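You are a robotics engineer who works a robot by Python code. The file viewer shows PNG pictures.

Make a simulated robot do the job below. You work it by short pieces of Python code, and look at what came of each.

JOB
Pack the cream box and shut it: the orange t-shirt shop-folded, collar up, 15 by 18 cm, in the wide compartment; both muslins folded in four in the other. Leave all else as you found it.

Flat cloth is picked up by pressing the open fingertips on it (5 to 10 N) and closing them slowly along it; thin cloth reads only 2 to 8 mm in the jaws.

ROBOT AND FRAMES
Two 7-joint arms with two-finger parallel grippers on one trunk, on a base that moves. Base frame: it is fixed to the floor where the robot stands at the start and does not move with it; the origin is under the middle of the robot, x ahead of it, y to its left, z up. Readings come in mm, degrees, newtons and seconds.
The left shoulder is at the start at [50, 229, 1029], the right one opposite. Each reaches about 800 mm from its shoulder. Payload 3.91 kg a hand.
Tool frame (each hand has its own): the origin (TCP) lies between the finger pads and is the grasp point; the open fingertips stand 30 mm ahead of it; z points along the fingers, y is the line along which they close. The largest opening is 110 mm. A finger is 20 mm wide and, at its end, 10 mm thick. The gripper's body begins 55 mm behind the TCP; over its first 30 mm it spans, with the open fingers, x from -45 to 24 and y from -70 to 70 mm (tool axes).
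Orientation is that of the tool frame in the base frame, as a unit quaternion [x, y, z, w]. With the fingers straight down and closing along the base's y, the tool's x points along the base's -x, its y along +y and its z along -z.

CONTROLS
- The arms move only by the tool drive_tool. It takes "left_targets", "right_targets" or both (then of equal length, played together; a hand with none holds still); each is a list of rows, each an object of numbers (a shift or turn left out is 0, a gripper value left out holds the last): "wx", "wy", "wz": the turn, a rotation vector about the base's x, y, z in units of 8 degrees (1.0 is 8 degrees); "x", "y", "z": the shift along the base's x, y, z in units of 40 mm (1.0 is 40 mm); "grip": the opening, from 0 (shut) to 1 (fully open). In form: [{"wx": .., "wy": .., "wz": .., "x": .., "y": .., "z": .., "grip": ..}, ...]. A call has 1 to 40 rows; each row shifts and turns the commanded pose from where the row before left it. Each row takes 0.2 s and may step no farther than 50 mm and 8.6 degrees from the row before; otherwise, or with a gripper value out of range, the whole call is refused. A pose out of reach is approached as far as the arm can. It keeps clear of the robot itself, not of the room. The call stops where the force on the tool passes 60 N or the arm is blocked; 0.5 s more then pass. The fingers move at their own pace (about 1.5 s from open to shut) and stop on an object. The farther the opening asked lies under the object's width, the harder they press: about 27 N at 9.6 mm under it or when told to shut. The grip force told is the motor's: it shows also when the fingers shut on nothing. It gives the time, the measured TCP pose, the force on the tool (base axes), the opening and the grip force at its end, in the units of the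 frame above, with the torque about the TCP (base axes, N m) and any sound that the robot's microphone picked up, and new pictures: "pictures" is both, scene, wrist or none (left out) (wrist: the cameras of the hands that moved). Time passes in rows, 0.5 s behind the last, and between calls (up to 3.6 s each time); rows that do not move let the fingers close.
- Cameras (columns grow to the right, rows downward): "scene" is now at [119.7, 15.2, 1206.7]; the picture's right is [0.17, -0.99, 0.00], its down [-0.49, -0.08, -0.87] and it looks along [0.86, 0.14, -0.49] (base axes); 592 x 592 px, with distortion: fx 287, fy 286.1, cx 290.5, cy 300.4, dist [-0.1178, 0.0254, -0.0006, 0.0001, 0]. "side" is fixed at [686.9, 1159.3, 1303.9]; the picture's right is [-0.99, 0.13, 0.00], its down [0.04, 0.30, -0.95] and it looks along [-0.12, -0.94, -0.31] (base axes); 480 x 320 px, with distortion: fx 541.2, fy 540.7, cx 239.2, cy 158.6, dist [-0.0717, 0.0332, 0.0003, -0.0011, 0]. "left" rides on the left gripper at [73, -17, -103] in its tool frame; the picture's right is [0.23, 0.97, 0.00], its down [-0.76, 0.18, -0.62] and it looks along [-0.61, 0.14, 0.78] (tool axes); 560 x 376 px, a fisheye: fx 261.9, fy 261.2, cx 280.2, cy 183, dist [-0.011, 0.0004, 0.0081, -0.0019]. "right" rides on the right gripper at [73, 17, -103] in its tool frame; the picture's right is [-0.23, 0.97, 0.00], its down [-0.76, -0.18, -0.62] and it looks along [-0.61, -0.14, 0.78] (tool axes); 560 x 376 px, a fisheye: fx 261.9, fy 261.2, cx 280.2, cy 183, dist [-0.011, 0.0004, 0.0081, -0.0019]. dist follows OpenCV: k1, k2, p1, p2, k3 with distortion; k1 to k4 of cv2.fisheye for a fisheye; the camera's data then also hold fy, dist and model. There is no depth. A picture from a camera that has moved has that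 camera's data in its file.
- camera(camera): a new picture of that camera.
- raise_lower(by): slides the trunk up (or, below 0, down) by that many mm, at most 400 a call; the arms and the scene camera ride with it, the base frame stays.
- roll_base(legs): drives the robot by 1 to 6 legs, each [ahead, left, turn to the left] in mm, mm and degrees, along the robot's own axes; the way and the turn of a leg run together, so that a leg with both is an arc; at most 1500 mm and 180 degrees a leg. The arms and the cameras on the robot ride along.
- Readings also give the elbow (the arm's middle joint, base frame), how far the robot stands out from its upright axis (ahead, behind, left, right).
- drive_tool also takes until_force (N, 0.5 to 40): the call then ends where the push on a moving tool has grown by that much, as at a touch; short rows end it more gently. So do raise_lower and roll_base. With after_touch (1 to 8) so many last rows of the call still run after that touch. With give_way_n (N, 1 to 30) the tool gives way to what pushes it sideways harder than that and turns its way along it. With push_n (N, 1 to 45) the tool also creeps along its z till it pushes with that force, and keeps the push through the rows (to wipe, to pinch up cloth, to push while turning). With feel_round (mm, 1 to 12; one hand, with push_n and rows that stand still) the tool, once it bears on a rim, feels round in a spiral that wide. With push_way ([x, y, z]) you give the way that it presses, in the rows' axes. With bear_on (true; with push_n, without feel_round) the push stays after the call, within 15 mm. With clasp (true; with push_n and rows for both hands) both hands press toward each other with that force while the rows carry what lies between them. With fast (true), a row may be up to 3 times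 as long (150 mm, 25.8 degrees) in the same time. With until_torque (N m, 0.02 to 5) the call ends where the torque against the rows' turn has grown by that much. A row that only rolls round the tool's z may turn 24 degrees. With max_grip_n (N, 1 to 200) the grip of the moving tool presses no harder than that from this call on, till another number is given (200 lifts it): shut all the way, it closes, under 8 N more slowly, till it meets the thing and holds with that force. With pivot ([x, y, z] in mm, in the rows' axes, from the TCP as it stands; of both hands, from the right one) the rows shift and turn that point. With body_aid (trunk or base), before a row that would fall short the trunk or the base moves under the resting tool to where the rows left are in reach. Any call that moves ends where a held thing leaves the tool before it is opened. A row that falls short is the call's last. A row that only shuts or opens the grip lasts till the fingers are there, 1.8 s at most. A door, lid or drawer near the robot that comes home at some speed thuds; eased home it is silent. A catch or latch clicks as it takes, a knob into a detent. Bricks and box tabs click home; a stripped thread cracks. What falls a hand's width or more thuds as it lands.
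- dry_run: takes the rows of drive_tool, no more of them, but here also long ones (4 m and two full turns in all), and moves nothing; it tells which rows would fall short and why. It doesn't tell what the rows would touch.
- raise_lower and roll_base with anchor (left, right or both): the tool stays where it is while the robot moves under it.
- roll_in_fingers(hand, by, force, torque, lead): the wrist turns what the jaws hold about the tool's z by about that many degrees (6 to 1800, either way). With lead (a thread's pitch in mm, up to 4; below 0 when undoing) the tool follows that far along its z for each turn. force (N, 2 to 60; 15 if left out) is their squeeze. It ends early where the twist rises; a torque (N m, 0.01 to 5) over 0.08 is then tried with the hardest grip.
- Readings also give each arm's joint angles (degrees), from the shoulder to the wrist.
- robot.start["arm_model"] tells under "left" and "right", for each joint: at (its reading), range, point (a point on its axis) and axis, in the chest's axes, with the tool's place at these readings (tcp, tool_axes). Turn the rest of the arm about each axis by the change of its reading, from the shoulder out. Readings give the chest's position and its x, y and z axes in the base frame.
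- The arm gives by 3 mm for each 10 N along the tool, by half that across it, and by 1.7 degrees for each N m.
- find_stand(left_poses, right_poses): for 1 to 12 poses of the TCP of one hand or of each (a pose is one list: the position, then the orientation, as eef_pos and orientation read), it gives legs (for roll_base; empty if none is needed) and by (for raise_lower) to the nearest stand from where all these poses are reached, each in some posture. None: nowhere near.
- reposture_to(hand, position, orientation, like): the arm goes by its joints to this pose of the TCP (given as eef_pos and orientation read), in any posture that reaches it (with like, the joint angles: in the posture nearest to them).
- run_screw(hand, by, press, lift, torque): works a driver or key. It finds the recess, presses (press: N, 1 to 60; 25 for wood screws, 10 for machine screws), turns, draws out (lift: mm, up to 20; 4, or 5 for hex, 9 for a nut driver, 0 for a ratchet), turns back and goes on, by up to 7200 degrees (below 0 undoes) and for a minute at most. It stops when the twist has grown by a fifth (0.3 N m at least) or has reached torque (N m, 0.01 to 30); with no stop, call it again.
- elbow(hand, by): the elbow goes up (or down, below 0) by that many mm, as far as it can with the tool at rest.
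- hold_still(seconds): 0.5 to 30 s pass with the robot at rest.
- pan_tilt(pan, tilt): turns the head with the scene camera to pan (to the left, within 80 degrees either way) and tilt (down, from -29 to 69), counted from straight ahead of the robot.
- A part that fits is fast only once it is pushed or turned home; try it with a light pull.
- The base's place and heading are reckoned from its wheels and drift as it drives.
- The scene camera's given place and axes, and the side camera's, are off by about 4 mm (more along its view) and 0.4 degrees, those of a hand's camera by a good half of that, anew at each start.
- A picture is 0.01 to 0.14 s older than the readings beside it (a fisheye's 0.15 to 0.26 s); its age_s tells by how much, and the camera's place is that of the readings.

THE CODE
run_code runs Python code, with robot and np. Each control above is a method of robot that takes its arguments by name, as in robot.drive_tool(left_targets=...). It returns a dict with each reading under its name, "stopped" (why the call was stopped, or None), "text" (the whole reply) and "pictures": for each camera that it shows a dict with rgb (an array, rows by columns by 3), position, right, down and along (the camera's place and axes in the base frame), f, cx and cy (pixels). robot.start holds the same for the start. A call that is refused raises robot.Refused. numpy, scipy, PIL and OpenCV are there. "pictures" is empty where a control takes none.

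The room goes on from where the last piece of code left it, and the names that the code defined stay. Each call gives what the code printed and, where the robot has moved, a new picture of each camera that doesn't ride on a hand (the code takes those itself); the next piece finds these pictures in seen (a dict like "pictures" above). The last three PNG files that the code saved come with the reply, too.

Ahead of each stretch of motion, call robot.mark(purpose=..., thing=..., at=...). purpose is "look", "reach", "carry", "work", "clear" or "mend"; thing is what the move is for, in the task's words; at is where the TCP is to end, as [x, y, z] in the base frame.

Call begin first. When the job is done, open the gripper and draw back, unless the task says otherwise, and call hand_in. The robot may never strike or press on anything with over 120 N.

Request:
begin()

```text
The code runs in /workdir/runs/start0.
clock: 0.0
left_eef_pos: [438.4, 371.4, 1005.6]
left_orientation: [0.002, 1.0, 0.001, 0.0]
left_force: [0.0, 0.0, 0.0]
left_moment: [0.0, 0.0, 0.0]
left_grip_width: 110.1
left_grasp_force: 0.0
left_joint angles: [-25.7, 128.6, 30.1, 93.8, 124.0, -86.6, 21.2]
left_elbow: [152.9, 465.1, 1202.9]
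right_eef_pos: [480.7, -41.2, 1063.9]
right_orientation: [0.0, 1.0, -0.001, 0.0]
right_force: [0.0, 0.0, 0.0]
right_moment: [0.0, 0.0, 0.0]
right_grip_width: 110.1
right_grasp_force: 0.1
right_joint angles: [125.2, 12.6, -102.5, 70.5, -56.5, 98.0, -123.6]
right_elbow: [303.1, -278.0, 1201.9]
trunk travel left (down, up): [-249.0, 254.0]
robot x, y, heading: [1.5, -3.8, 0.3]
stands out: [530.0, 300.0, 540.0, 340.0]
chest position: [0.0, -0.0, 1028.8]
chest axes: [[1.0, 0.0, 0.0], [0.0, 1.0, 0.0], [0.0, 0.0, 1.0]]
head pan, tilt: [9.5, 29.6]
at 0 s; pictures: scene, side
```

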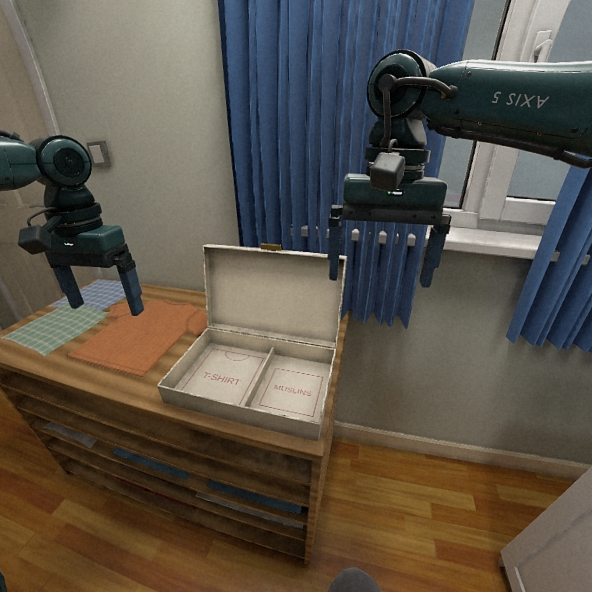

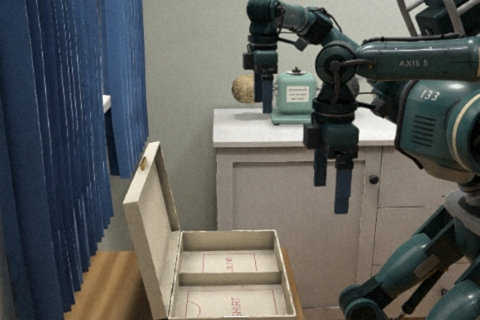

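```python
import numpy as np, cv2
from PIL import Image
print(robot.start.keys())
for k,v in robot.start.items():
    if k not in('pictures','text'): print(k,v)
for c,p in robot.start['pictures'].items():
    print(c,{k:v for k,v in p.items() if k!='rgb'})
P={}
for c in ['scene','left','right']:
    r=robot.camera(camera=c)
    p=r['pictures'][c]; P[c]=p
    print(c,{k:v for k,v in p.items() if k!='rgb'})
    Image.fromarray(p['rgb']).resize((p['rgb'].shape[1]*2,p['rgb'].shape[0]*2),Image.LANCZOS).save(c+'.png')
```

```text
dict_keys(['stopped', 'text', 'clock', 'left_eef_pos', 'left_orientation', 'left_force', 'left_moment', 'left_grip_width', 'left_grasp_force', 'left_joint angles', 'left_elbow', 'right_eef_pos', 'right_orientation', 'right_force', 'right_moment', 'right_grip_width', 'right_grasp_force', 'right_joint angles', 'right_elbow', 'trunk travel left (down, up)', 'robot x, y, heading', 'stands out', 'chest position', 'chest axes', 'head pan, tilt', 'pictures', 'arm_model'])
stopped None
clock 0.0
left_eef_pos [438.4, 371.4, 1005.6]
left_orientation [0.002, 1.0, 0.001, 0.0]
left_force [0.0, 0.0, 0.0]
left_moment [0.0, 0.0, 0.0]
left_grip_width 110.1
left_grasp_force 0.0
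left_joint angles [-25.7, 128.6, 30.1, 93.8, 124.0, -86.6, 21.2]
left_elbow [152.9, 465.1, 1202.9]
right_eef_pos [480.7, -41.2, 1063.9]
right_orientation [0.0, 1.0, -0.001, 0.0]
right_force [0.0, 0.0, 0.0]
right_moment [0.0, 0.0, 0.0]
right_grip_width 110.1
right_grasp_force 0.1
right_joint angles [125.2, 12.6, -102.5, 70.5, -56.5, 98.0, -123.6]
right_elbow [303.1, -278.0, 1201.9]
trunk travel left (down, up) [-249.0, 254.0]
robot x, y, heading [1.5, -3.8, 0.3]
stands out [530.0, 300.0, 540.0, 340.0]
chest position [0.0, -0.0, 1028.8]
chest axes [[1.0, 0.0, 0.0], [0.0, 1.0, 0.0], [0.0, 0.0, 1.0]]
head pan, tilt [9.5, 29.6]
arm_model {'left': {'at': [-25.7, 128.63, 30.06, 93.8, 124.0, -86.62, 21.22], 'range': [[-66.0, 170.0], [-23.0, 147.0], [-147.0, 147.0], [2.0, 144.0], [-164.0, 164.0], [-115.0, 115.0], [-172.0, 172.0]], 'point': [[50.0, 164.6, 0.0], [50.0, 229.0, 0.0], [75.2, 301.7, 52.3], [152.9, 464.9, 173.9], [248.8, 445.2, 179.4], [438.4, 370.9, 167.2], [438.4, 371.1, 112.2]], 'axis': [[0.0, -1.0, 0.0], [0.9011, 0.0, -0.4337], [-0.2707, -0.7812, -0.5625], [0.1582, 0.5403, -0.8265], [-0.9295, 0.3638, 0.0599], [-0.3646, -0.9312, -0.0019], [0.0001, -0.0021, 1.0]], 'slides': [False, False, False, False, False, False, False], 'tcp': [438.4, 371.3, -22.8], 'tool_axes': [[-1.0, 0.0027, 0.0001], [0.0027, 1.0, 0.0021], [-0.0001, 0.0021, -1.0]]}, 'right': {'at': [125.2, 12.61, -102.52, 70.48, -56.49, 97.97, -123.58], 'range': [[-66.0, 170.0], [-23.0, 147.0], [-147.0, 147.0], [2.0, 144.0], [-164.0, 164.0], [-115.0, 115.0], [-172.0, 172.0]], 'point': [[50.0, -164.6, 0.0], [50.0, -229.0, 0.0], [124.2, -249.3, 52.3], [303.2, -277.6, 173.3], [368.9, -208.9, 197.4], [480.7, -40.6, 225.3], [480.7, -40.7, 170.3]], 'axis': [[0.0, -1.0, 0.0], [0.5764, 0.0, -0.8171], [0.7974, -0.2183,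 0.5625], [-0.5241, 0.2115, 0.825], [0.5483, 0.825, 0.1368], [-0.8327, 0.5537, -0.0017], [0.0004, -0.0026, -1.0]], 'slides': [False, False, False, False, False, False, False], 'tcp': [480.8, -41.1, 35.3], 'tool_axes': [[-1.0, 0.0007, -0.0004], [0.0007, 1.0, -0.0026], [0.0004, -0.0026, -1.0]]}}
scene {'position': array([ 119.7,   15.2, 1206.7]), 'right': array([ 0.1652, -0.9863,  0.    ]), 'down': array([-0.4872, -0.0816, -0.8695]), 'along': array([ 0.8575,  0.1436, -0.494 ]), 'f': 287.0, 'cx': 290.5, 'cy': 300.4, 'fy': 286.1, 'dist': array([-1.178e-01,  2.540e-02, -6.000e-04,  1.000e-04,  0.000e+00]), 'model': 'radial', 'age_s': 0.102}
right {'position': array([ 408.3,  -23.6, 1166.4]), 'right': array([ 0.2293,  0.9734, -0.0019]), 'down': array([ 0.7606, -0.1779,  0.6243]), 'along': array([ 0.6073, -0.1445, -0.7812]), 'f': 261.9, 'cx': 280.2, 'cy': 183.0, 'fy': 261.2, 'dist': array([-0.011 ,  0.0004,  0.0081, -0.0019]), 'model': 'fisheye', 'age_s': 0.243}
left {'position': array([ 365.8,  354.2, 1109.2]), 'right': array([-0.2232,  0.9748,  0.0024]), 'down': array([0.7621, 0.173 , 0.624 ]), 'along': array([ 0.6079,  0.1411, -0.7815]), 'f': 261.9, 'cx': 280.2, 'cy': 183.0, 'fy': 261.2, 'dist': array([-0.011 ,  0.0004,  0.0081, -0.0019]), 'model': 'fisheye', 'age_s': 0.213}
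side {'position': array([ 686.9, 1159.3, 1303.9]), 'right': array([-0.992 ,  0.1259,  0.    ]), 'down': array([ 0.0384,  0.3028, -0.9523]), 'along': array([-0.1199, -0.9447, -0.3052]), 'f': 541.2, 'cx': 239.2, 'cy': 158.6, 'fy': 540.7, 'dist': array([-0.0717,  0.0332,  0.0003, -0.0011,  0.    ]), 'model': 'radial', 'age_s': 0.087}
scene {'position': array([ 119.7,   15.2, 1206.7]), 'right': array([ 0.1652, -0.9863,  0.    ]), 'down': array([-0.4872, -0.0816, -0.8695]), 'along': array([ 0.8575,  0.1436, -0.494 ]), 'f': 287.0, 'cx': 290.5, 'cy': 300.4, 'fy': 286.1, 'dist': array([-1.178e-01,  2.540e-02, -6.000e-04,  1.000e-04,  0.000e+00]), 'model': 'radial', 'age_s': 0.102}
left {'position': array([ 365.8,  354.2, 1109.2]), 'right': array([-0.2232,  0.9748,  0.0024]), 'down': array([0.7621, 0.173 , 0.624 ]), 'along': array([ 0.6079,  0.1411, -0.7815]), 'f': 261.9, 'cx': 280.2, 'cy': 183.0, 'fy': 261.2, 'dist': array([-0.011 ,  0.0004,  0.0081, -0.0019]), 'model': 'fisheye', 'age_s': 0.213}
right {'position': array([ 408.3,  -23.6, 1166.4]), 'right': array([ 0.2293,  0.9734, -0.0019]), 'down': array([ 0.7606, -0.1779,  0.6243]), 'along': array([ 0.6073, -0.1445, -0.7812]), 'f': 261.9, 'cx': 280.2, 'cy': 183.0, 'fy': 261.2, 'dist': array([-0.011 ,  0.0004,  0.0081, -0.0019]), 'model': 'fisheye', 'age_s': 0.243}
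at 0 s; pictures: scene.png, left.png, right.png
```

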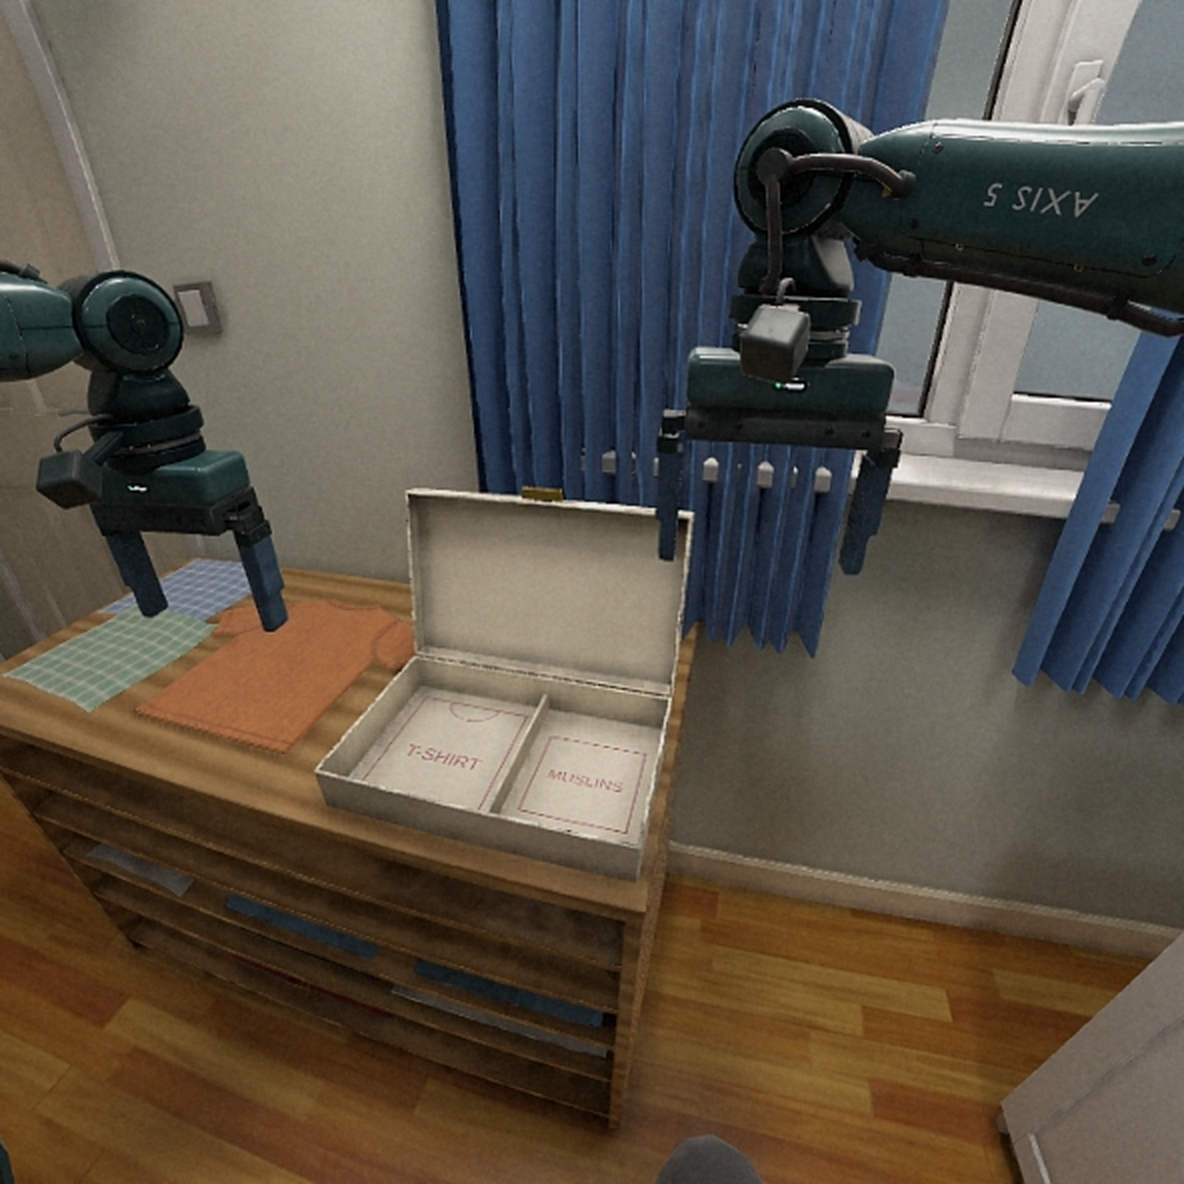

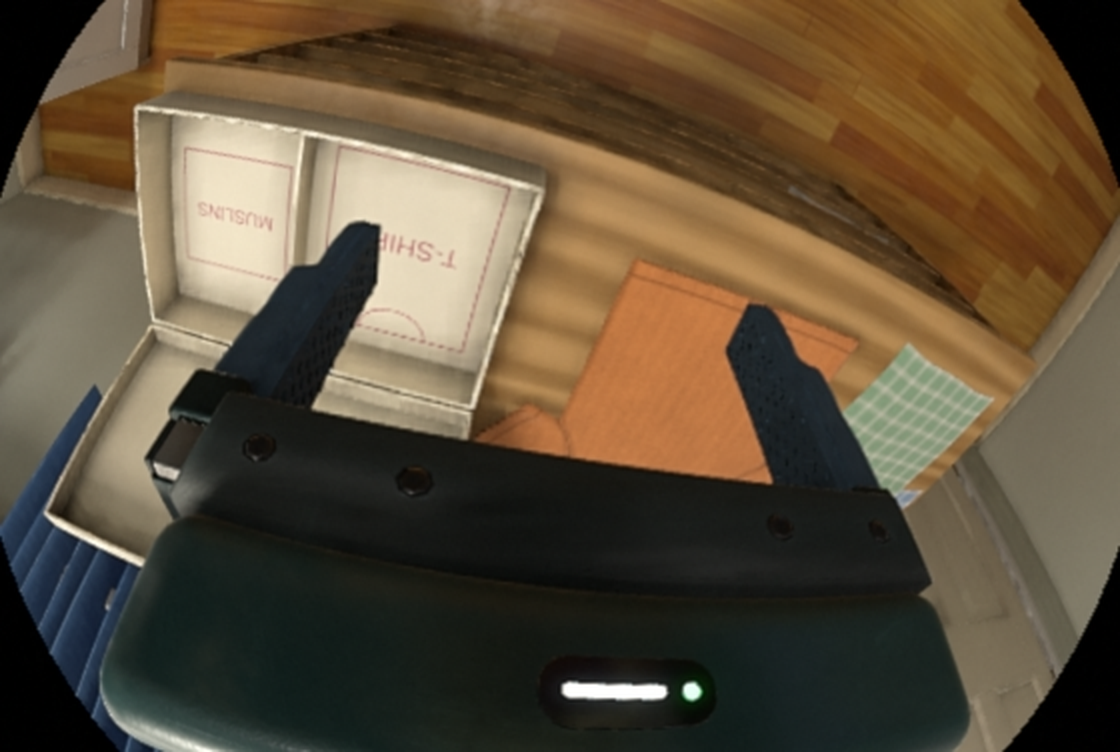

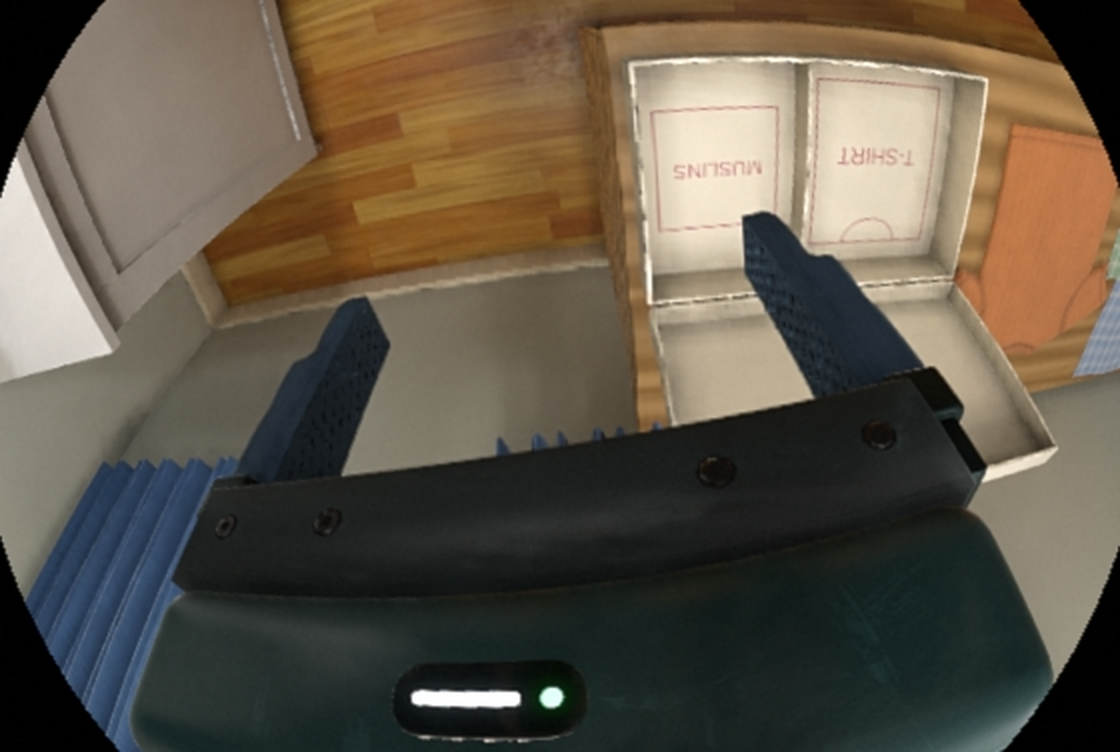

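```python
from scipy.spatial.transform import Rotation as Rot
from scipy.optimize import least_squares
P['side']=robot.start['pictures']['side']
def Kof(p): return np.array([[p['f'],0,p['cx']],[0,p.get('fy',p['f']),p['cy']],[0,0,1.]])
def Rof(p): return np.array([p['right'],p['down'],p['along']]).T
def ray(p,uv):
    uv=np.array(uv,float).reshape(-1,1,2)
    if p['model']=='fisheye':
        xd=(uv[:,0,0]-p['cx'])/p['f']; yd=(uv[:,0,1]-p['cy'])/p['fy']
        td=np.hypot(xd,yd); th=td.copy(); k=p['dist']
        for i in range(30):
            th=td/(1+k[0]*th**2+k[1]*th**4+k[2]*th**6+k[3]*th**8)
        s=np.sin(th)/np.maximum(td,1e-9)
        d=np.c_[xd*s,yd*s,np.cos(th)]
    else:
        n=cv2.undistortPointsIter(uv,Kof(p),np.array(p['dist']),None,None,(cv2.TERM_CRITERIA_COUNT|cv2.TERM_CRITERIA_EPS,100,1e-9)).reshape(-1,2)
        d=np.c_[n,np.ones(len(n))]
    d=d@Rof(p).T
    return d/np.linalg.norm(d,axis=1,keepdims=True)
def proj(p,X):
    X=np.array(X,float).reshape(-1,3); c=(X-p['position'])@Rof(p)
    k=p['dist']
    if p['model']=='fisheye':
        r=np.hypot(c[:,0],c[:,1]); th=np.arctan2(r,c[:,2]); td=th*(1+k[0]*th**2+k[1]*th**4+k[2]*th**6+k[3]*th**8)
        x=c[:,0]/np.maximum(r,1e-9)*td; y=c[:,1]/np.maximum(r,1e-9)*td
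    else:
        a=c[:,0]/c[:,2]; b=c[:,1]/c[:,2]; r2=a*a+b*b; g=1+k[0]*r2+k[1]*r2**2+k[4]*r2**3
        x=a*g+2*k[2]*a*b+k[3]*(r2+2*a*a); y=b*g+k[2]*(r2+2*b*b)+2*k[3]*a*b
    return np.c_[x*p['f']+p['cx'],y*p['fy']+p['cy']]
def onz(p,uv,z):
    d=ray(p,uv); t=(z-p['position'][2])/d[:,2]
    return p['position']+d*t[:,None]
def tri(obs):
    A=np.zeros((3,3));b=np.zeros(3)
    for p,uv in obs:
        d=ray(p,uv)[0]; M=np.eye(3)-np.outer(d,d); A+=M; b+=M@p['position']
    X=np.linalg.solve(A,b)
    return X.round(1),[np.round(proj(p,X)[0]-uv,1).tolist() for p,uv in obs]
def h(u,v,s=2): return np.array([(u+.5)/s-.5,(v+.5)/s-.5])
S,L,R,D=P['scene'],P['left'],P['right'],P['side']
print('shirt hem right',tri([(S,h(288,752)),(L,h(637,260)),(R,h(1012,125))]))
print('shirt hem left',tri([(S,h(136,712)),(L,h(859,341))]))
print('green near right',tri([(S,h(89,711)),(L,h(908,344))]))
print('green near left',tri([(S,h(4,675)),(L,h(993,399))]))
print('box FL top',tri([(S,h(316,770)),(L,h(545,188)),(R,h(987,79))]))
print('box FR top',tri([(S,h(642,850)),(L,h(136,108)),(R,h(630,63))]))
print('box BR top',tri([(S,h(671,698)),(L,h(153,320)),(R,h(650,304))]))
print('box BL top',tri([(S,h(416,655)),(L,h(473,408)),(R,h(953,279))]))
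print('lid L top',tri([(S,h(407,492)),(R,h(1055,447)),(D,(123,205))]))
print('lid R top',tri([(S,h(693,514)),(L,h(46,513))]))
print('table FR',tri([(S,h(645,911)),(L,h(167,61)),(R,h(601,28))]))
print('musl print',tri([(S,h(553,737)),(R,h(781,219))]),tri([(S,h(647,755)),(L,h(187,259)),(R,h(660,232))]),tri([(S,h(627,832)),(L,h(185,148)),(R,h(651,111))]),tri([(S,h(519,809)),(L,h(292,167)),(R,h(778,106))]))
print('shirt print',tri([(S,h(425,697)),(L,h(462,351)),(R,h(920,238))]),tri([(S,h(530,716)),(R,h(808,243))]),tri([(L,h(510,187)),(R,h(940,88))]),tri([(L,h(338,147)),(R,h(819,78))]))
```

```text
shirt hem right (array([553.9, 463. , 699.2]), [[-1.5, 1.8], [-2.1, 0.0], [1.0, 1.7]])
shirt hem left (array([580.2, 732.7, 699.9]), [[-1.3, 0.3], [-1.3, 0.6]])
green near right (array([563.5, 800.1, 704.2]), [[-1.0, 0.1], [-0.9, 0.2]])
green near left (array([ 600.7, 1020.9,  709.2]), [[-1.2, -0.3], [-1.0, -0.1]])
box FL top (array([490.3, 368.7, 750.9]), [[-1.0, 2.3], [-2.3, 0.8], [1.5, 1.6]])
box FR top (array([457.3,  17.5, 751.2]), [[-1.1, 1.0], [-0.9, 0.3], [-0.3, 1.0]])
box BR top (array([676.2,  -1.5, 755.5]), [[-0.5, 1.6], [-0.8, 0.9], [0.4, 0.9]])
box BL top (array([711.2, 346.8, 753.9]), [[-0.8, 1.6], [-1.3, 0.6], [0.6, 1.4]])
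lid L top (array([765.6, 350.7, 969.5]), [[-0.8, 1.4], [-0.5, 5.0], [2.9, 1.8]])
lid R top (array([723.6,  -7.8, 976.4]), [[-0.2, 2.0], [-0.7, 2.3]])
table FR (array([428. ,   7.6, 696.2]), [[-0.4, 2.3], [-1.5, 1.1], [1.2, 0.8]])
musl print (array([622.3, 136.1, 726.8]), [[-0.8, -0.5], [-1.2, -0.3]]) (array([629. ,  21.9, 704. ]), [[-0.6, 0.9], [-0.6, 0.3], [-0.0, 0.8]]) (array([509.7,  33.8, 704.4]), [[-0.6, 2.0], [-1.3, 0.8], [0.8, 1.1]]) (array([520.6, 152.6, 704.3]), [[-0.7, 1.9], [-1.4, 0.8], [0.9, 1.1]])
shirt print (array([682.4, 326.9, 706.3]), [[-0.2, 1.6], [-1.0, 0.1], [1.1, 1.4]]) (array([655.8, 170. , 723.9]), [[0.4, 0.3], [0.6, 0.1]]) (array([510.5, 345.7, 697. ]), [[0.0, -0.8], [0.2, 0.7]]) (array([496.3, 197.1, 701.3]), [[0.0, -0.8], [0.2, 0.7]])
at 0 s; pictures: none, as the robot has not moved
```

```python
def top(p,z=700,xr=(380,1080),yr=(-50,1130),s=1.0,grid=50,lab=True):
    # picture: up = +x, left = +y
    H=int((xr[1]-xr[0])*s); W=int((yr[1]-yr[0])*s)
    xs=xr[1]-(np.arange(H)+.5)/s; ys=yr[1]-(np.arange(W)+.5)/s
    X,Y=np.meshgrid(xs,ys,indexing='ij')
    pts=np.c_[X.ravel(),Y.ravel(),np.full(X.size,z)]
    uv=proj(p,pts); c=(pts-p['position'])@Rof(p)
    bad=(c[:,2]<=0.35*np.linalg.norm(c,axis=1)) if p['model']!='fisheye' else (c[:,2]<=0.1*np.linalg.norm(c,axis=1))
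    uv[bad]=-10
    im=cv2.remap(p['rgb'],uv[:,0].reshape(H,W).astype(np.float32),uv[:,1].reshape(H,W).astype(np.float32),cv2.INTER_CUBIC)
    im=np.ascontiguousarray(im)
    if grid:
        ov=im.copy()
        for x in range(int(np.ceil(xr[0]/grid))*grid,int(xr[1]),grid):
            r=int((xr[1]-x)*s); cv2.line(ov,(0,r),(W,r),(255,255,255),1)
        for y in range(int(np.ceil(yr[0]/grid))*grid,int(yr[1]),grid):
            c_=int((yr[1]-y)*s); cv2.line(ov,(c_,0),(c_,H),(255,255,255),1)
        im=cv2.addWeighted(ov,.25,im,.75,0)
        for x in range(int(np.ceil(xr[0]/grid))*grid,int(xr[1]),grid):
            r=int((xr[1]-x)*s); cv2.putText(im,str(x),(2,r-2),0,.4,(255,255,0),1)
        for y in range(int(np.ceil(yr[0]/grid))*grid,int(yr[1]),grid):
            c_=int((yr[1]-y)*s); cv2.putText(im,str(y),(c_+2,12),0,.4,(255,255,0),1)
    return im
def sv(im,n): Image.fromarray(im).save(n+'.png')
sv(top(S,xr=(380,1150),yr=(-50,1150)),'a'); sv(top(L,xr=(380,1150),yr=(-50,1150)),'b'); sv(top(R,xr=(380,1150),yr=(-50,1150)),'c')
```

```text
at 0 s; pictures: a.png, b.png, c.png
```

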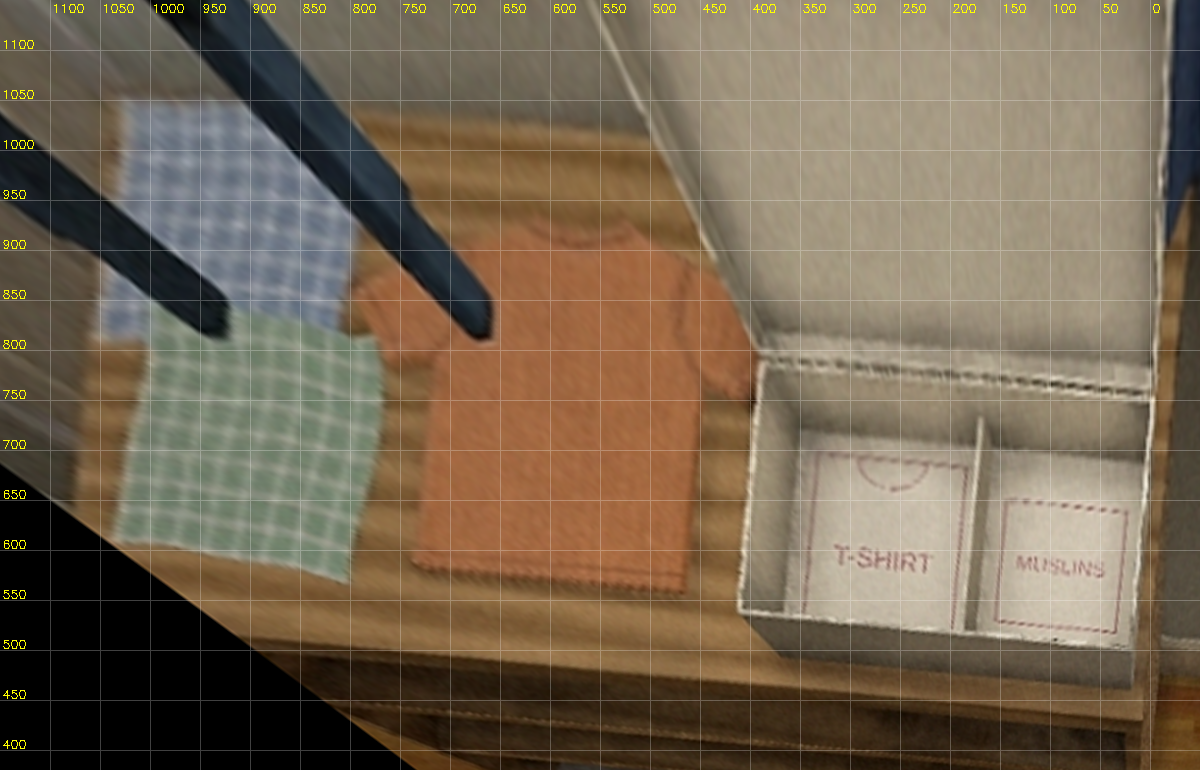

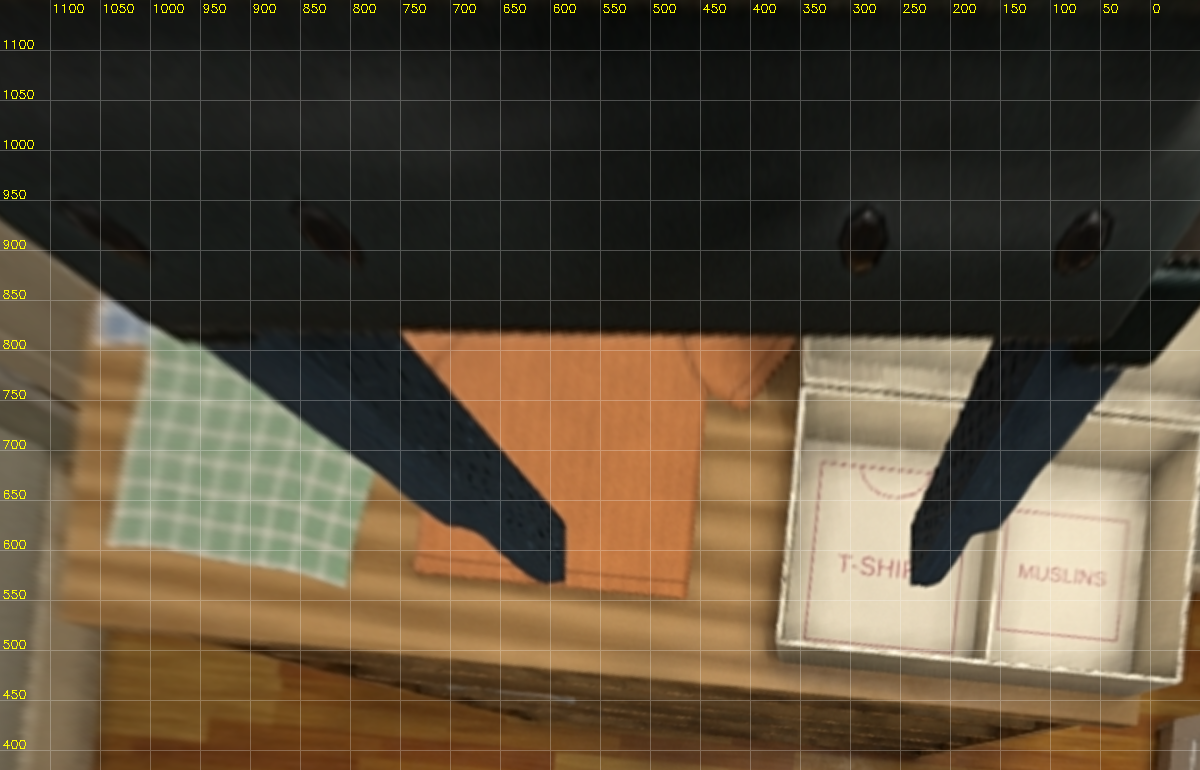

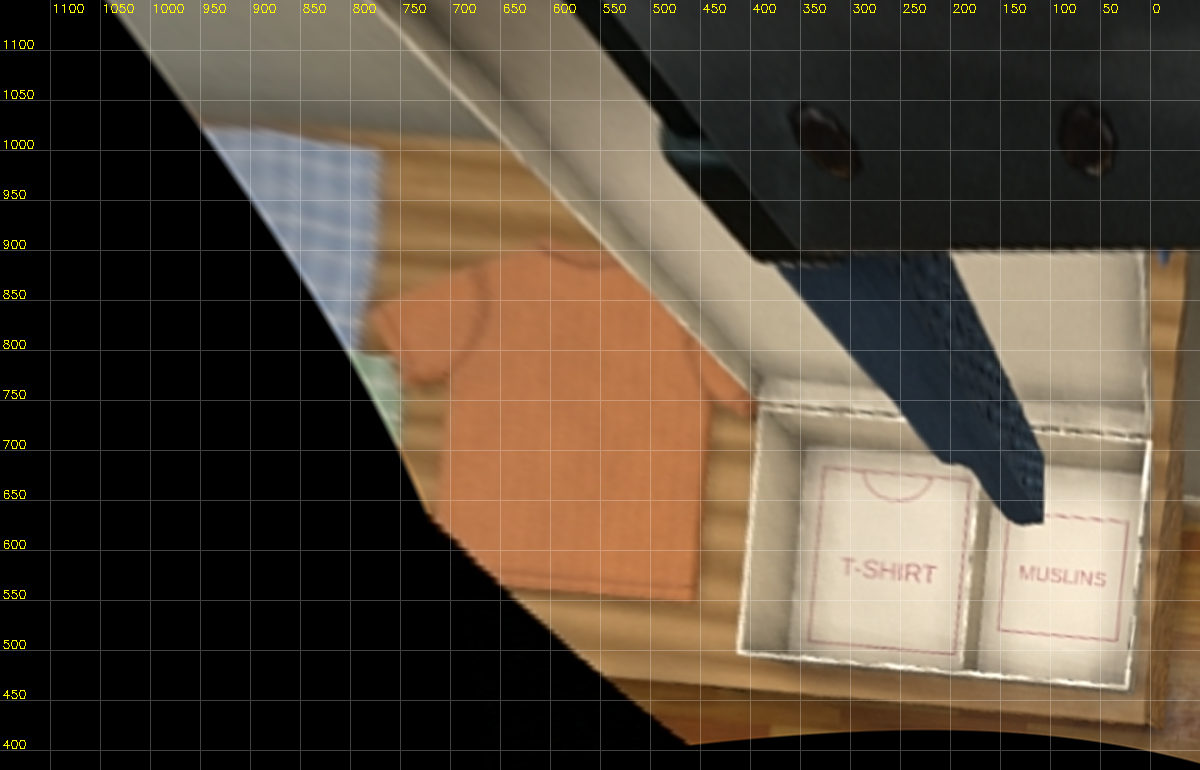

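```python
sv(top(L,z=0,xr=(-500,1300),yr=(-900,1800),s=.45,grid=100),'a'); sv(top(S,z=0,xr=(-500,1300),yr=(-900,1800),s=.45,grid=100),'b')
Image.fromarray(D['rgb']).resize((1440,960),Image.LANCZOS).save('c.png')
def ony(p,uv,y):
    d=ray(p,uv); t=(y-p['position'][1])/d[:,1]
    return p['position']+d*t[:,None]
print(ony(D,[(338,303),(360,287),(400,130),(395,145)],50).round())
print(ray(S,[(355,568)]), onz(S,[(355,568)],500))
```

```text
[[301.  50. 563.]
 [248.  50. 603.]
 [184.  50. 998.]
 [192.  50. 963.]]
[[ 0.26608341 -0.12856511 -0.95533797]] [[316.5320659  -79.90452762 500.        ]]
at 0 s; pictures: a.png, b.png, c.png
```

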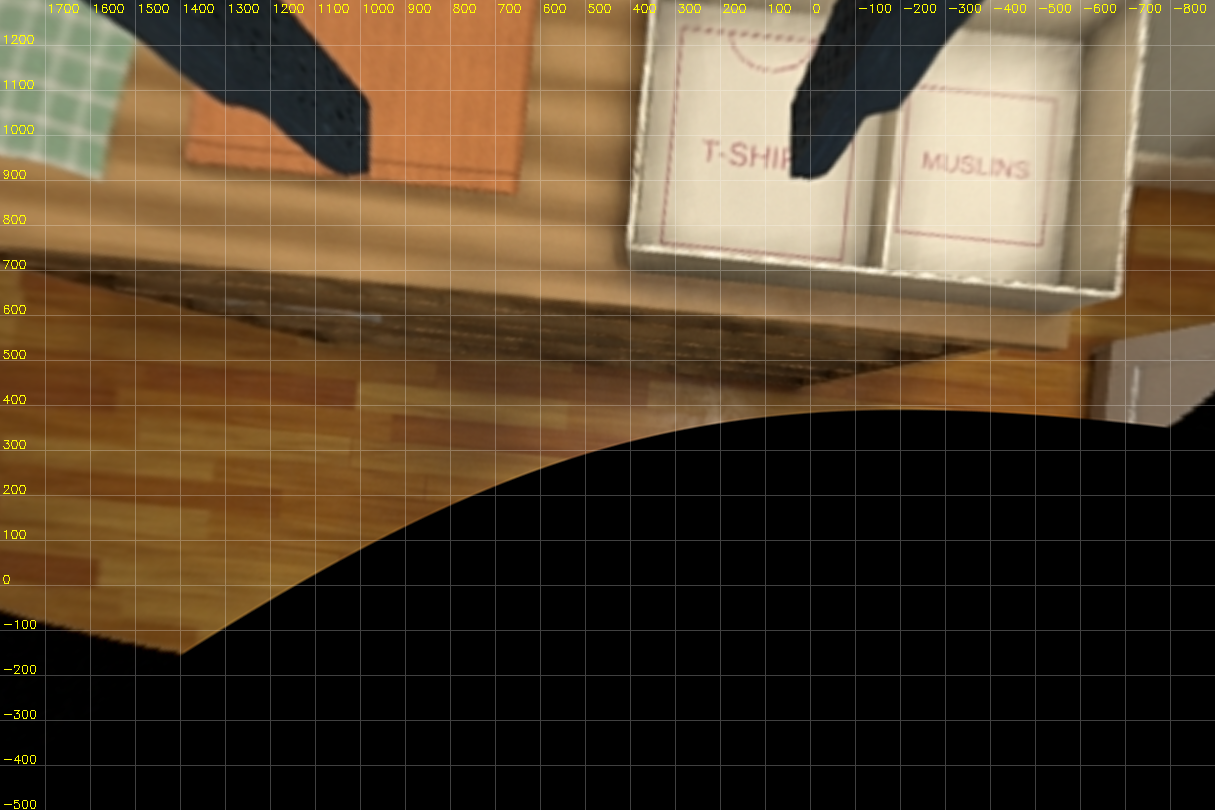

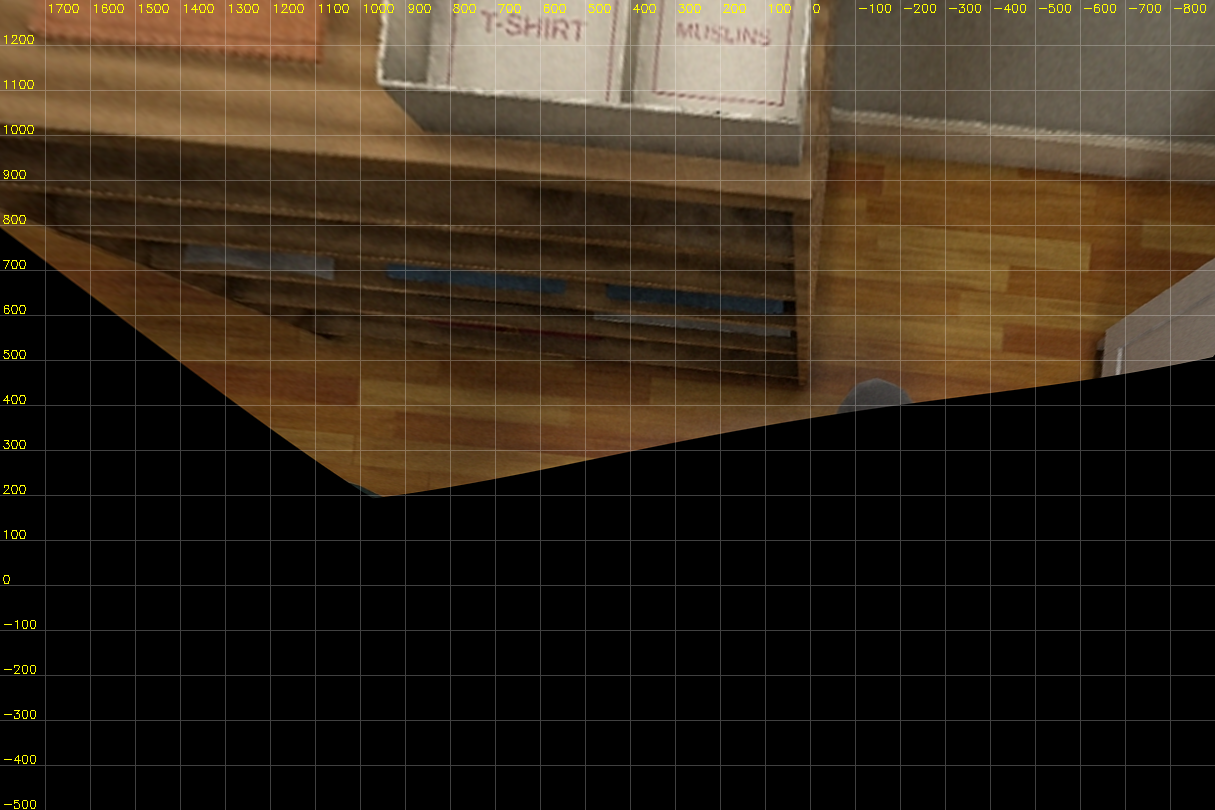

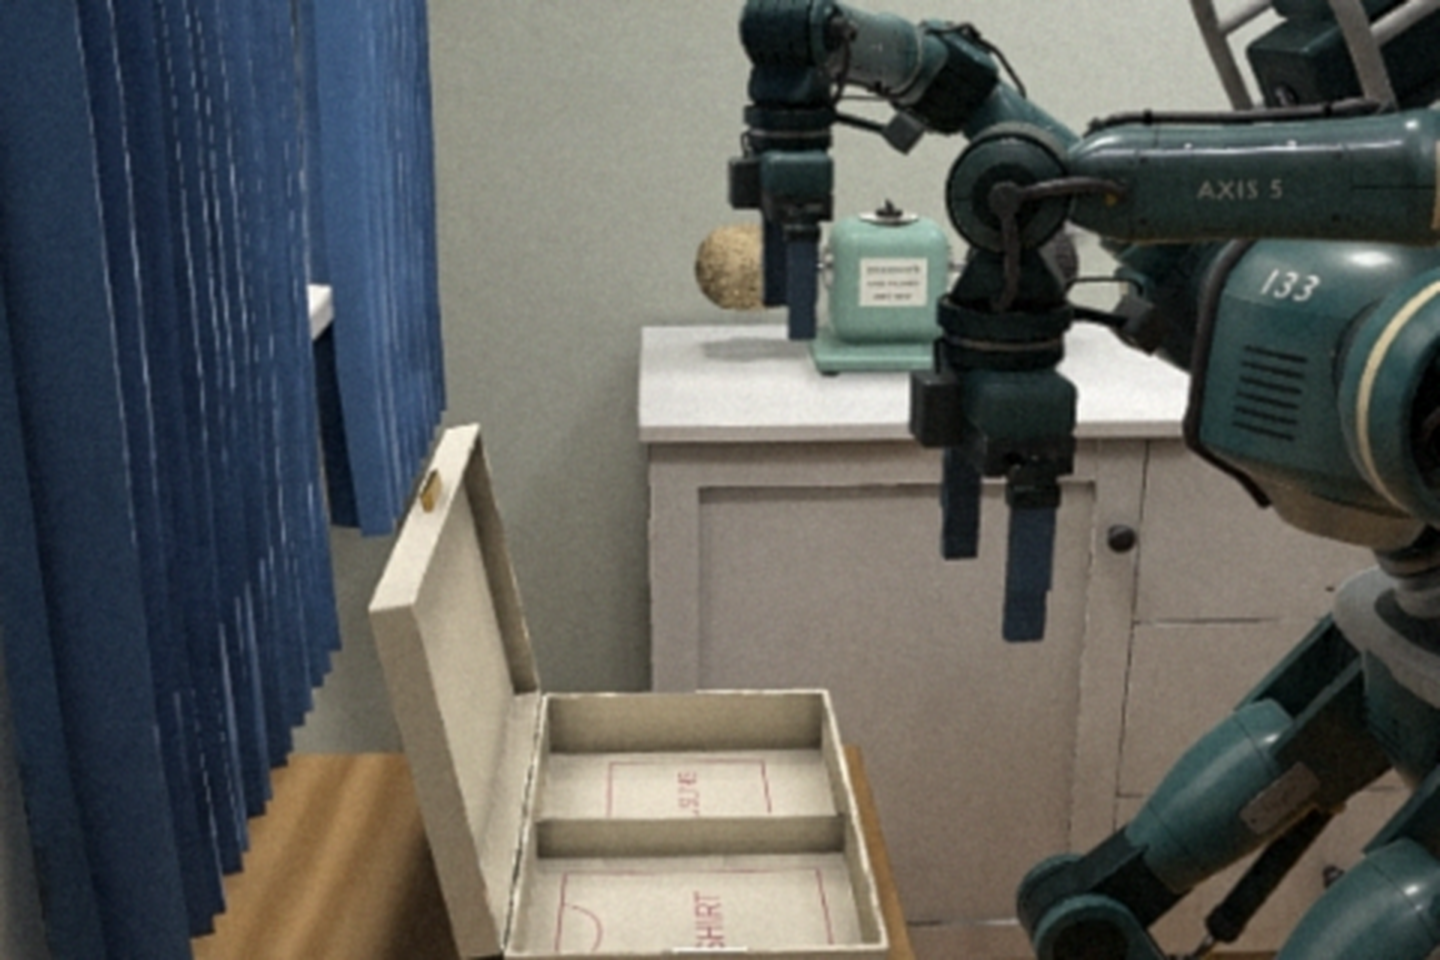

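```python
print(onz(L,[h(1118,250),h(1035,360),h(975,465),h(1060,660)],0).round())
# table front edge
e=onz(L,[h(167,61),h(600,143),h(1035,362)],700); print(e.round()); 
e=onz(S,[h(645,911),h(0,730)],700); print(e.round(), np.degrees(np.arctan2(*(e[1]-e[0])[:2])))
TH=np.radians(-5.3); O=np.array([428.,8.]); U=np.array([np.cos(TH),np.sin(TH)]); V=np.array([-np.sin(TH),np.cos(TH)])
def W(u,v,z): return np.r_[O+u*U+v*V,z]
def T(X): X=np.array(X,float); return np.r_[(X[:2]-O)@U,(X[:2]-O)@V,X[2:]]
qd=[0,1,0,0]
for u in (250,300,350,400,450,520):
    r=robot.find_stand(left_poses=[list(W(u,700,730))+qd]); print(u,r['text'])
r=robot.find_stand(left_poses=[list(W(350,700,730))+qd],right_poses=[list(W(350,500,730))+qd]); print(r)
```

```text
[[  246.  2416.     0.]
 [  798.  2309.     0.]
 [ 1369.  2474.     0.]
 [ 8215. 16093.    -0.]]
[[ 425.   15.  700.]
 [ 458.  408.  700.]
 [ 528. 1079.  700.]]
[[430.   7. 700.]
 [505. 901. 700.]] 4.773132887626352
250 legs: [[150.0, 375.0, 0.0], [0.0, 0.0, -15.0]]
by: -100.0
300 legs: [[150.0, 450.0, 0.0], [0.0, 0.0, -60.0]]
by: 0.0
350 legs: [[150.0, 450.0, 0.0], [0.0, 0.0, -60.0]]
by: -100.0
400 legs: [[150.0, 450.0, 0.0], [0.0, 0.0, -60.0]]
by: -100.0
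450 legs: [[150.0, 675.0, 0.0], [0.0, 0.0, -90.0]]
by: -100.0
520 legs: None
by: None
{'stopped': None, 'text': 'legs: None\nby: None', 'legs': None, 'by': None, 'pictures': {}}
at 0 s; pictures: scene, side
```

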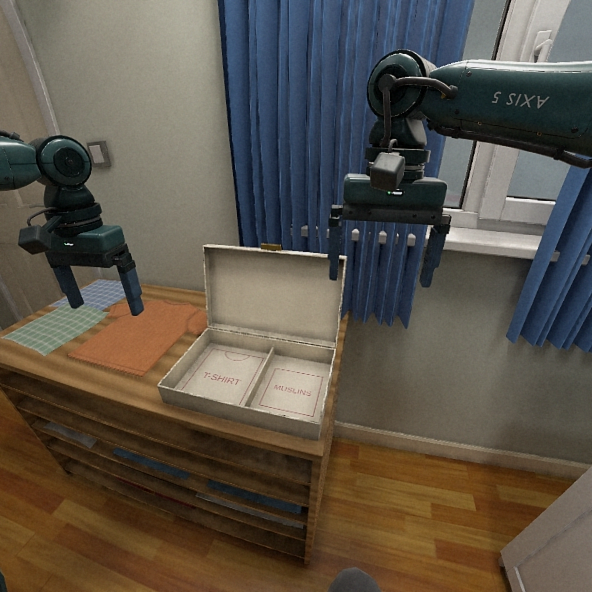

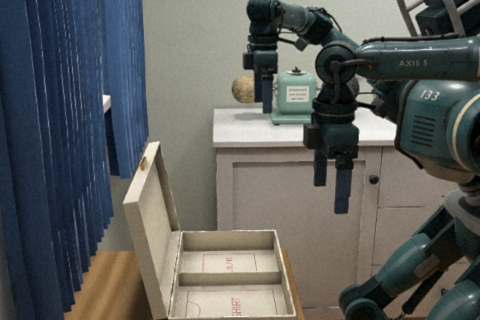

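```python
AM=robot.start['arm_model']
def fk(hand,q):
    m=AM[hand]; Rr=np.eye(3); t=np.zeros(3); pts=[]
    for i in range(7):
        p=np.array(m['point'][i]); a=np.array(m['axis'][i]); a=a/np.linalg.norm(a)
        pts.append(Rr@p+t)
        Ri=Rot.from_rotvec(a*np.radians(q[i]-m['at'][i])).as_matrix()
        t=Rr@(p-Ri@p)+t; Rr=Rr@Ri
    return Rr@np.array(m['tcp'])+t, Rr@np.array(m['tool_axes']).T, np.array(pts)
def ik(hand,pos,Rt,q0,w=0.02):
    lo,hi=np.array(AM[hand]['range']).T
    def f(q):
        p,Rm,_=fk(hand,q)
        return np.r_[p-pos,200*Rot.from_matrix(Rm@Rt.T).as_rotvec(),w*(q-q0)]
    s=least_squares(f,np.clip(q0,lo+1.1,hi-1.1),bounds=(lo+1,hi-1),max_nfev=60)
    return s.x,np.linalg.norm(s.fun[:6])
print(fk('left',AM['left']['at'])[:2])
def crop(p,u0,v0,u1,v1,s,n):
    Image.fromarray(p['rgb'][v0:v1,u0:u1]).resize(((u1-u0)*s,(v1-v0)*s),Image.BICUBIC).save(n+'.png')
crop(S,95,280,225,385,8,'a'); crop(R,470,55,560,195,7,'b')
```

```text
(array([438.4, 371.3, -22.8]), array([[-1.0e+00,  2.7e-03, -1.0e-04],
       [ 2.7e-03,  1.0e+00,  2.1e-03],
       [ 1.0e-04,  2.1e-03, -1.0e+00]]))
at 0 s; pictures: a.png, b.png
```

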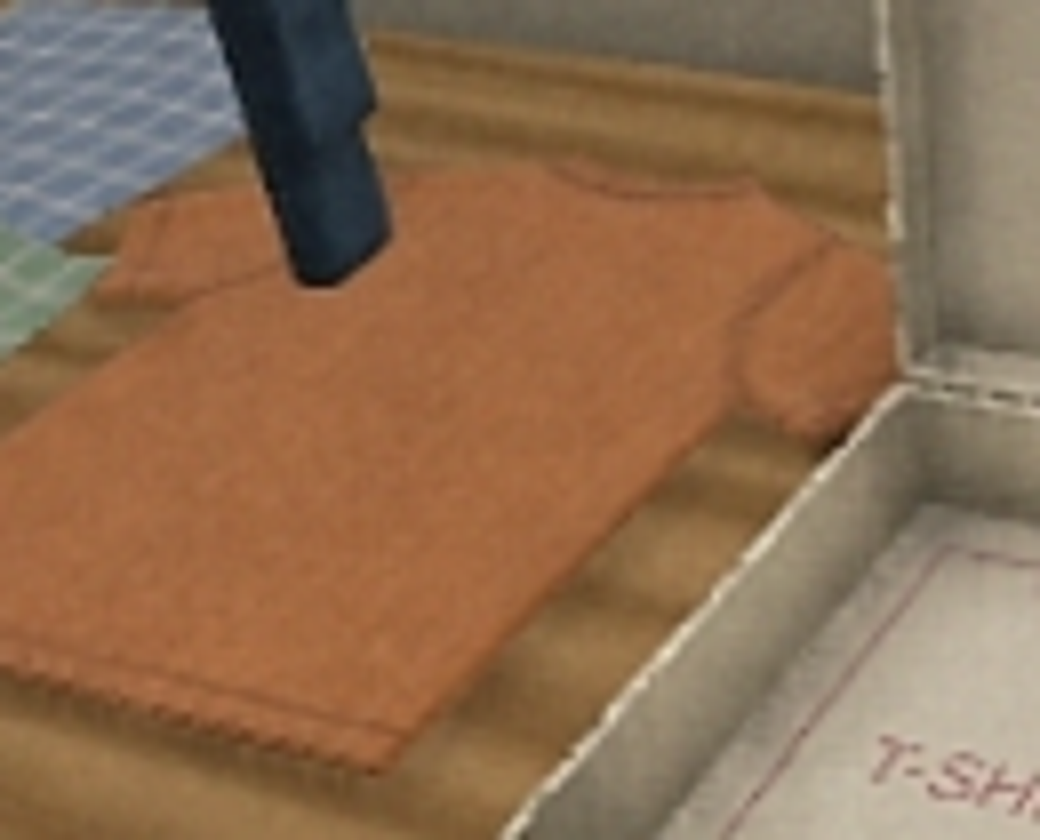

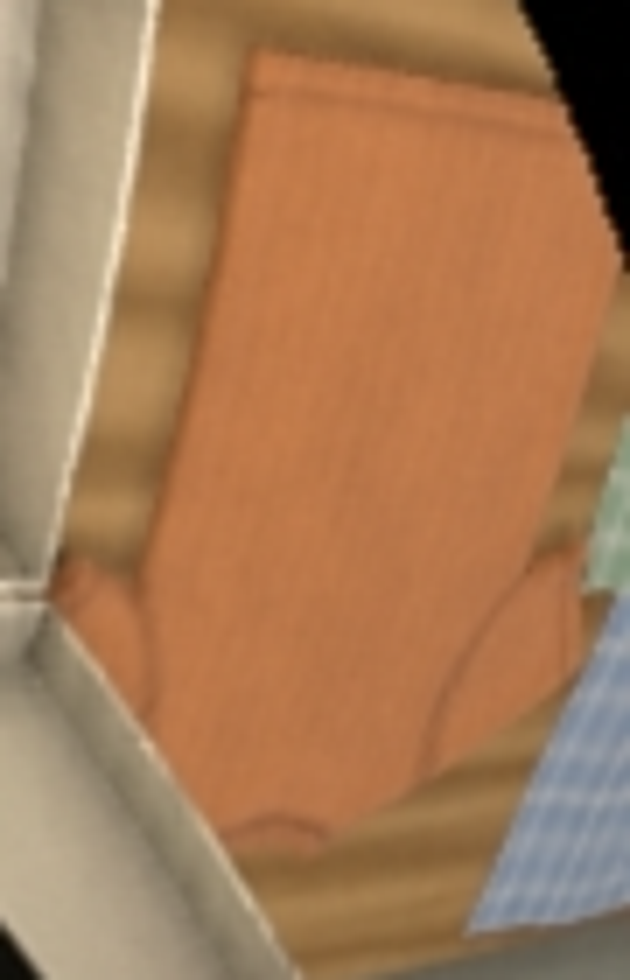

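```python
def leg_to(cur,u,v,hd):
    tgt=W(u,v,0)[:2]; h0=np.radians(cur[2]); th=np.radians(hd+np.degrees(TH))-h0
    d=np.array([[np.cos(h0),np.sin(h0)],[-np.sin(h0),np.cos(h0)]])@(tgt-np.array(cur[:2]))
    if abs(th)>1e-4:
        Vm=np.array([[np.sin(th),-(1-np.cos(th))],[1-np.cos(th),np.sin(th)]])/th
        d=np.linalg.solve(Vm,d)
    return [float(d[0]),float(d[1]),float(np.degrees(th))]
leg=leg_to(robot.start['robot x, y, heading'],-337,585,-30); print(leg)
robot.mark(purpose='reach',thing='orange t-shirt',at=[float(a) for a in W(230,687,1005)])
r=robot.roll_base(legs=[leg]); print(r['text'])
r=robot.pan_tilt(pan=36,tilt=45); ST=r; print(r['text'])
S=r['pictures']['scene']
Image.fromarray(S['rgb']).resize((1184,1184),Image.LANCZOS).save('a.png')
```

```text
[-50.61243445122459, 650.4900182899808, -35.6]
clock: 6.1
left_eef_pos: [717.3, 651.1, 1006.0]
left_orientation: [0.312, 0.95, 0.001, 0.0]
left_force: [0.2, -0.2, 0.4]
left_moment: [0.05, 0.04, 0.0]
left_grip_width: 110.1
left_grasp_force: 0.2
left_joint angles: [-25.7, 128.6, 30.1, 93.8, 124.0, -86.6, 21.2]
left_elbow: [542.0, 894.9, 1203.2]
right_eef_pos: [508.3, 293.0, 1064.1]
right_orientation: [0.311, 0.95, -0.001, 0.0]
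right_force: [-0.2, 0.3, 0.2]
right_moment: [-0.04, -0.03, 0.0]
right_grip_width: 110.1
right_grasp_force: 0.0
right_joint angles: [125.2, 12.6, -102.5, 70.5, -56.5, 98.0, -123.6]
right_elbow: [226.0, 207.1, 1201.9]
trunk travel left (down, up): [-249.0, 254.0]
robot x, y, heading: [144.4, 609.0, -36.1]
stands out: [530.0, 300.0, 540.0, 340.0]
chest position: [144.1, 609.9, 1028.7]
chest axes: [[0.8076, -0.5897, 0.0002], [0.5897, 0.8076, 0.0002], [-0.0003, 0.0, 1.0]]
head pan, tilt: [9.5, 29.6]
clock: 7.4
left_eef_pos: [717.6, 651.1, 1005.8]
left_orientation: [0.312, 0.95, 0.001, 0.0]
left_force: [0.2, -0.1, 0.3]
left_moment: [0.03, 0.03, 0.0]
left_grip_width: 110.1
left_grasp_force: 0.1
left_joint angles: [-25.7, 128.6, 30.1, 93.8, 124.0, -86.6, 21.2]
left_elbow: [542.0, 894.9, 1203.2]
right_eef_pos: [508.6, 293.0, 1064.0]
right_orientation: [0.311, 0.95, -0.001, 0.0]
right_force: [-0.1, 0.3, 0.2]
right_moment: [-0.04, -0.02, 0.0]
right_grip_width: 110.1
right_grasp_force: 0.1
right_joint angles: [125.2, 12.6, -102.5, 70.5, -56.5, 98.0, -123.6]
right_elbow: [226.0, 207.1, 1201.9]
trunk travel left (down, up): [-249.0, 254.0]
robot x, y, heading: [144.4, 609.1, -36.1]
stands out: [530.0, 300.0, 540.0, 340.0]
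chest position: [144.3, 610.0, 1028.7]
chest axes: [[0.8076, -0.5897, 0.0], [0.5897, 0.8076, 0.0], [0.0, 0.0, 1.0]]
head pan, tilt: [36.0, 44.9]
at 7 s; pictures: scene, side, a.png
```

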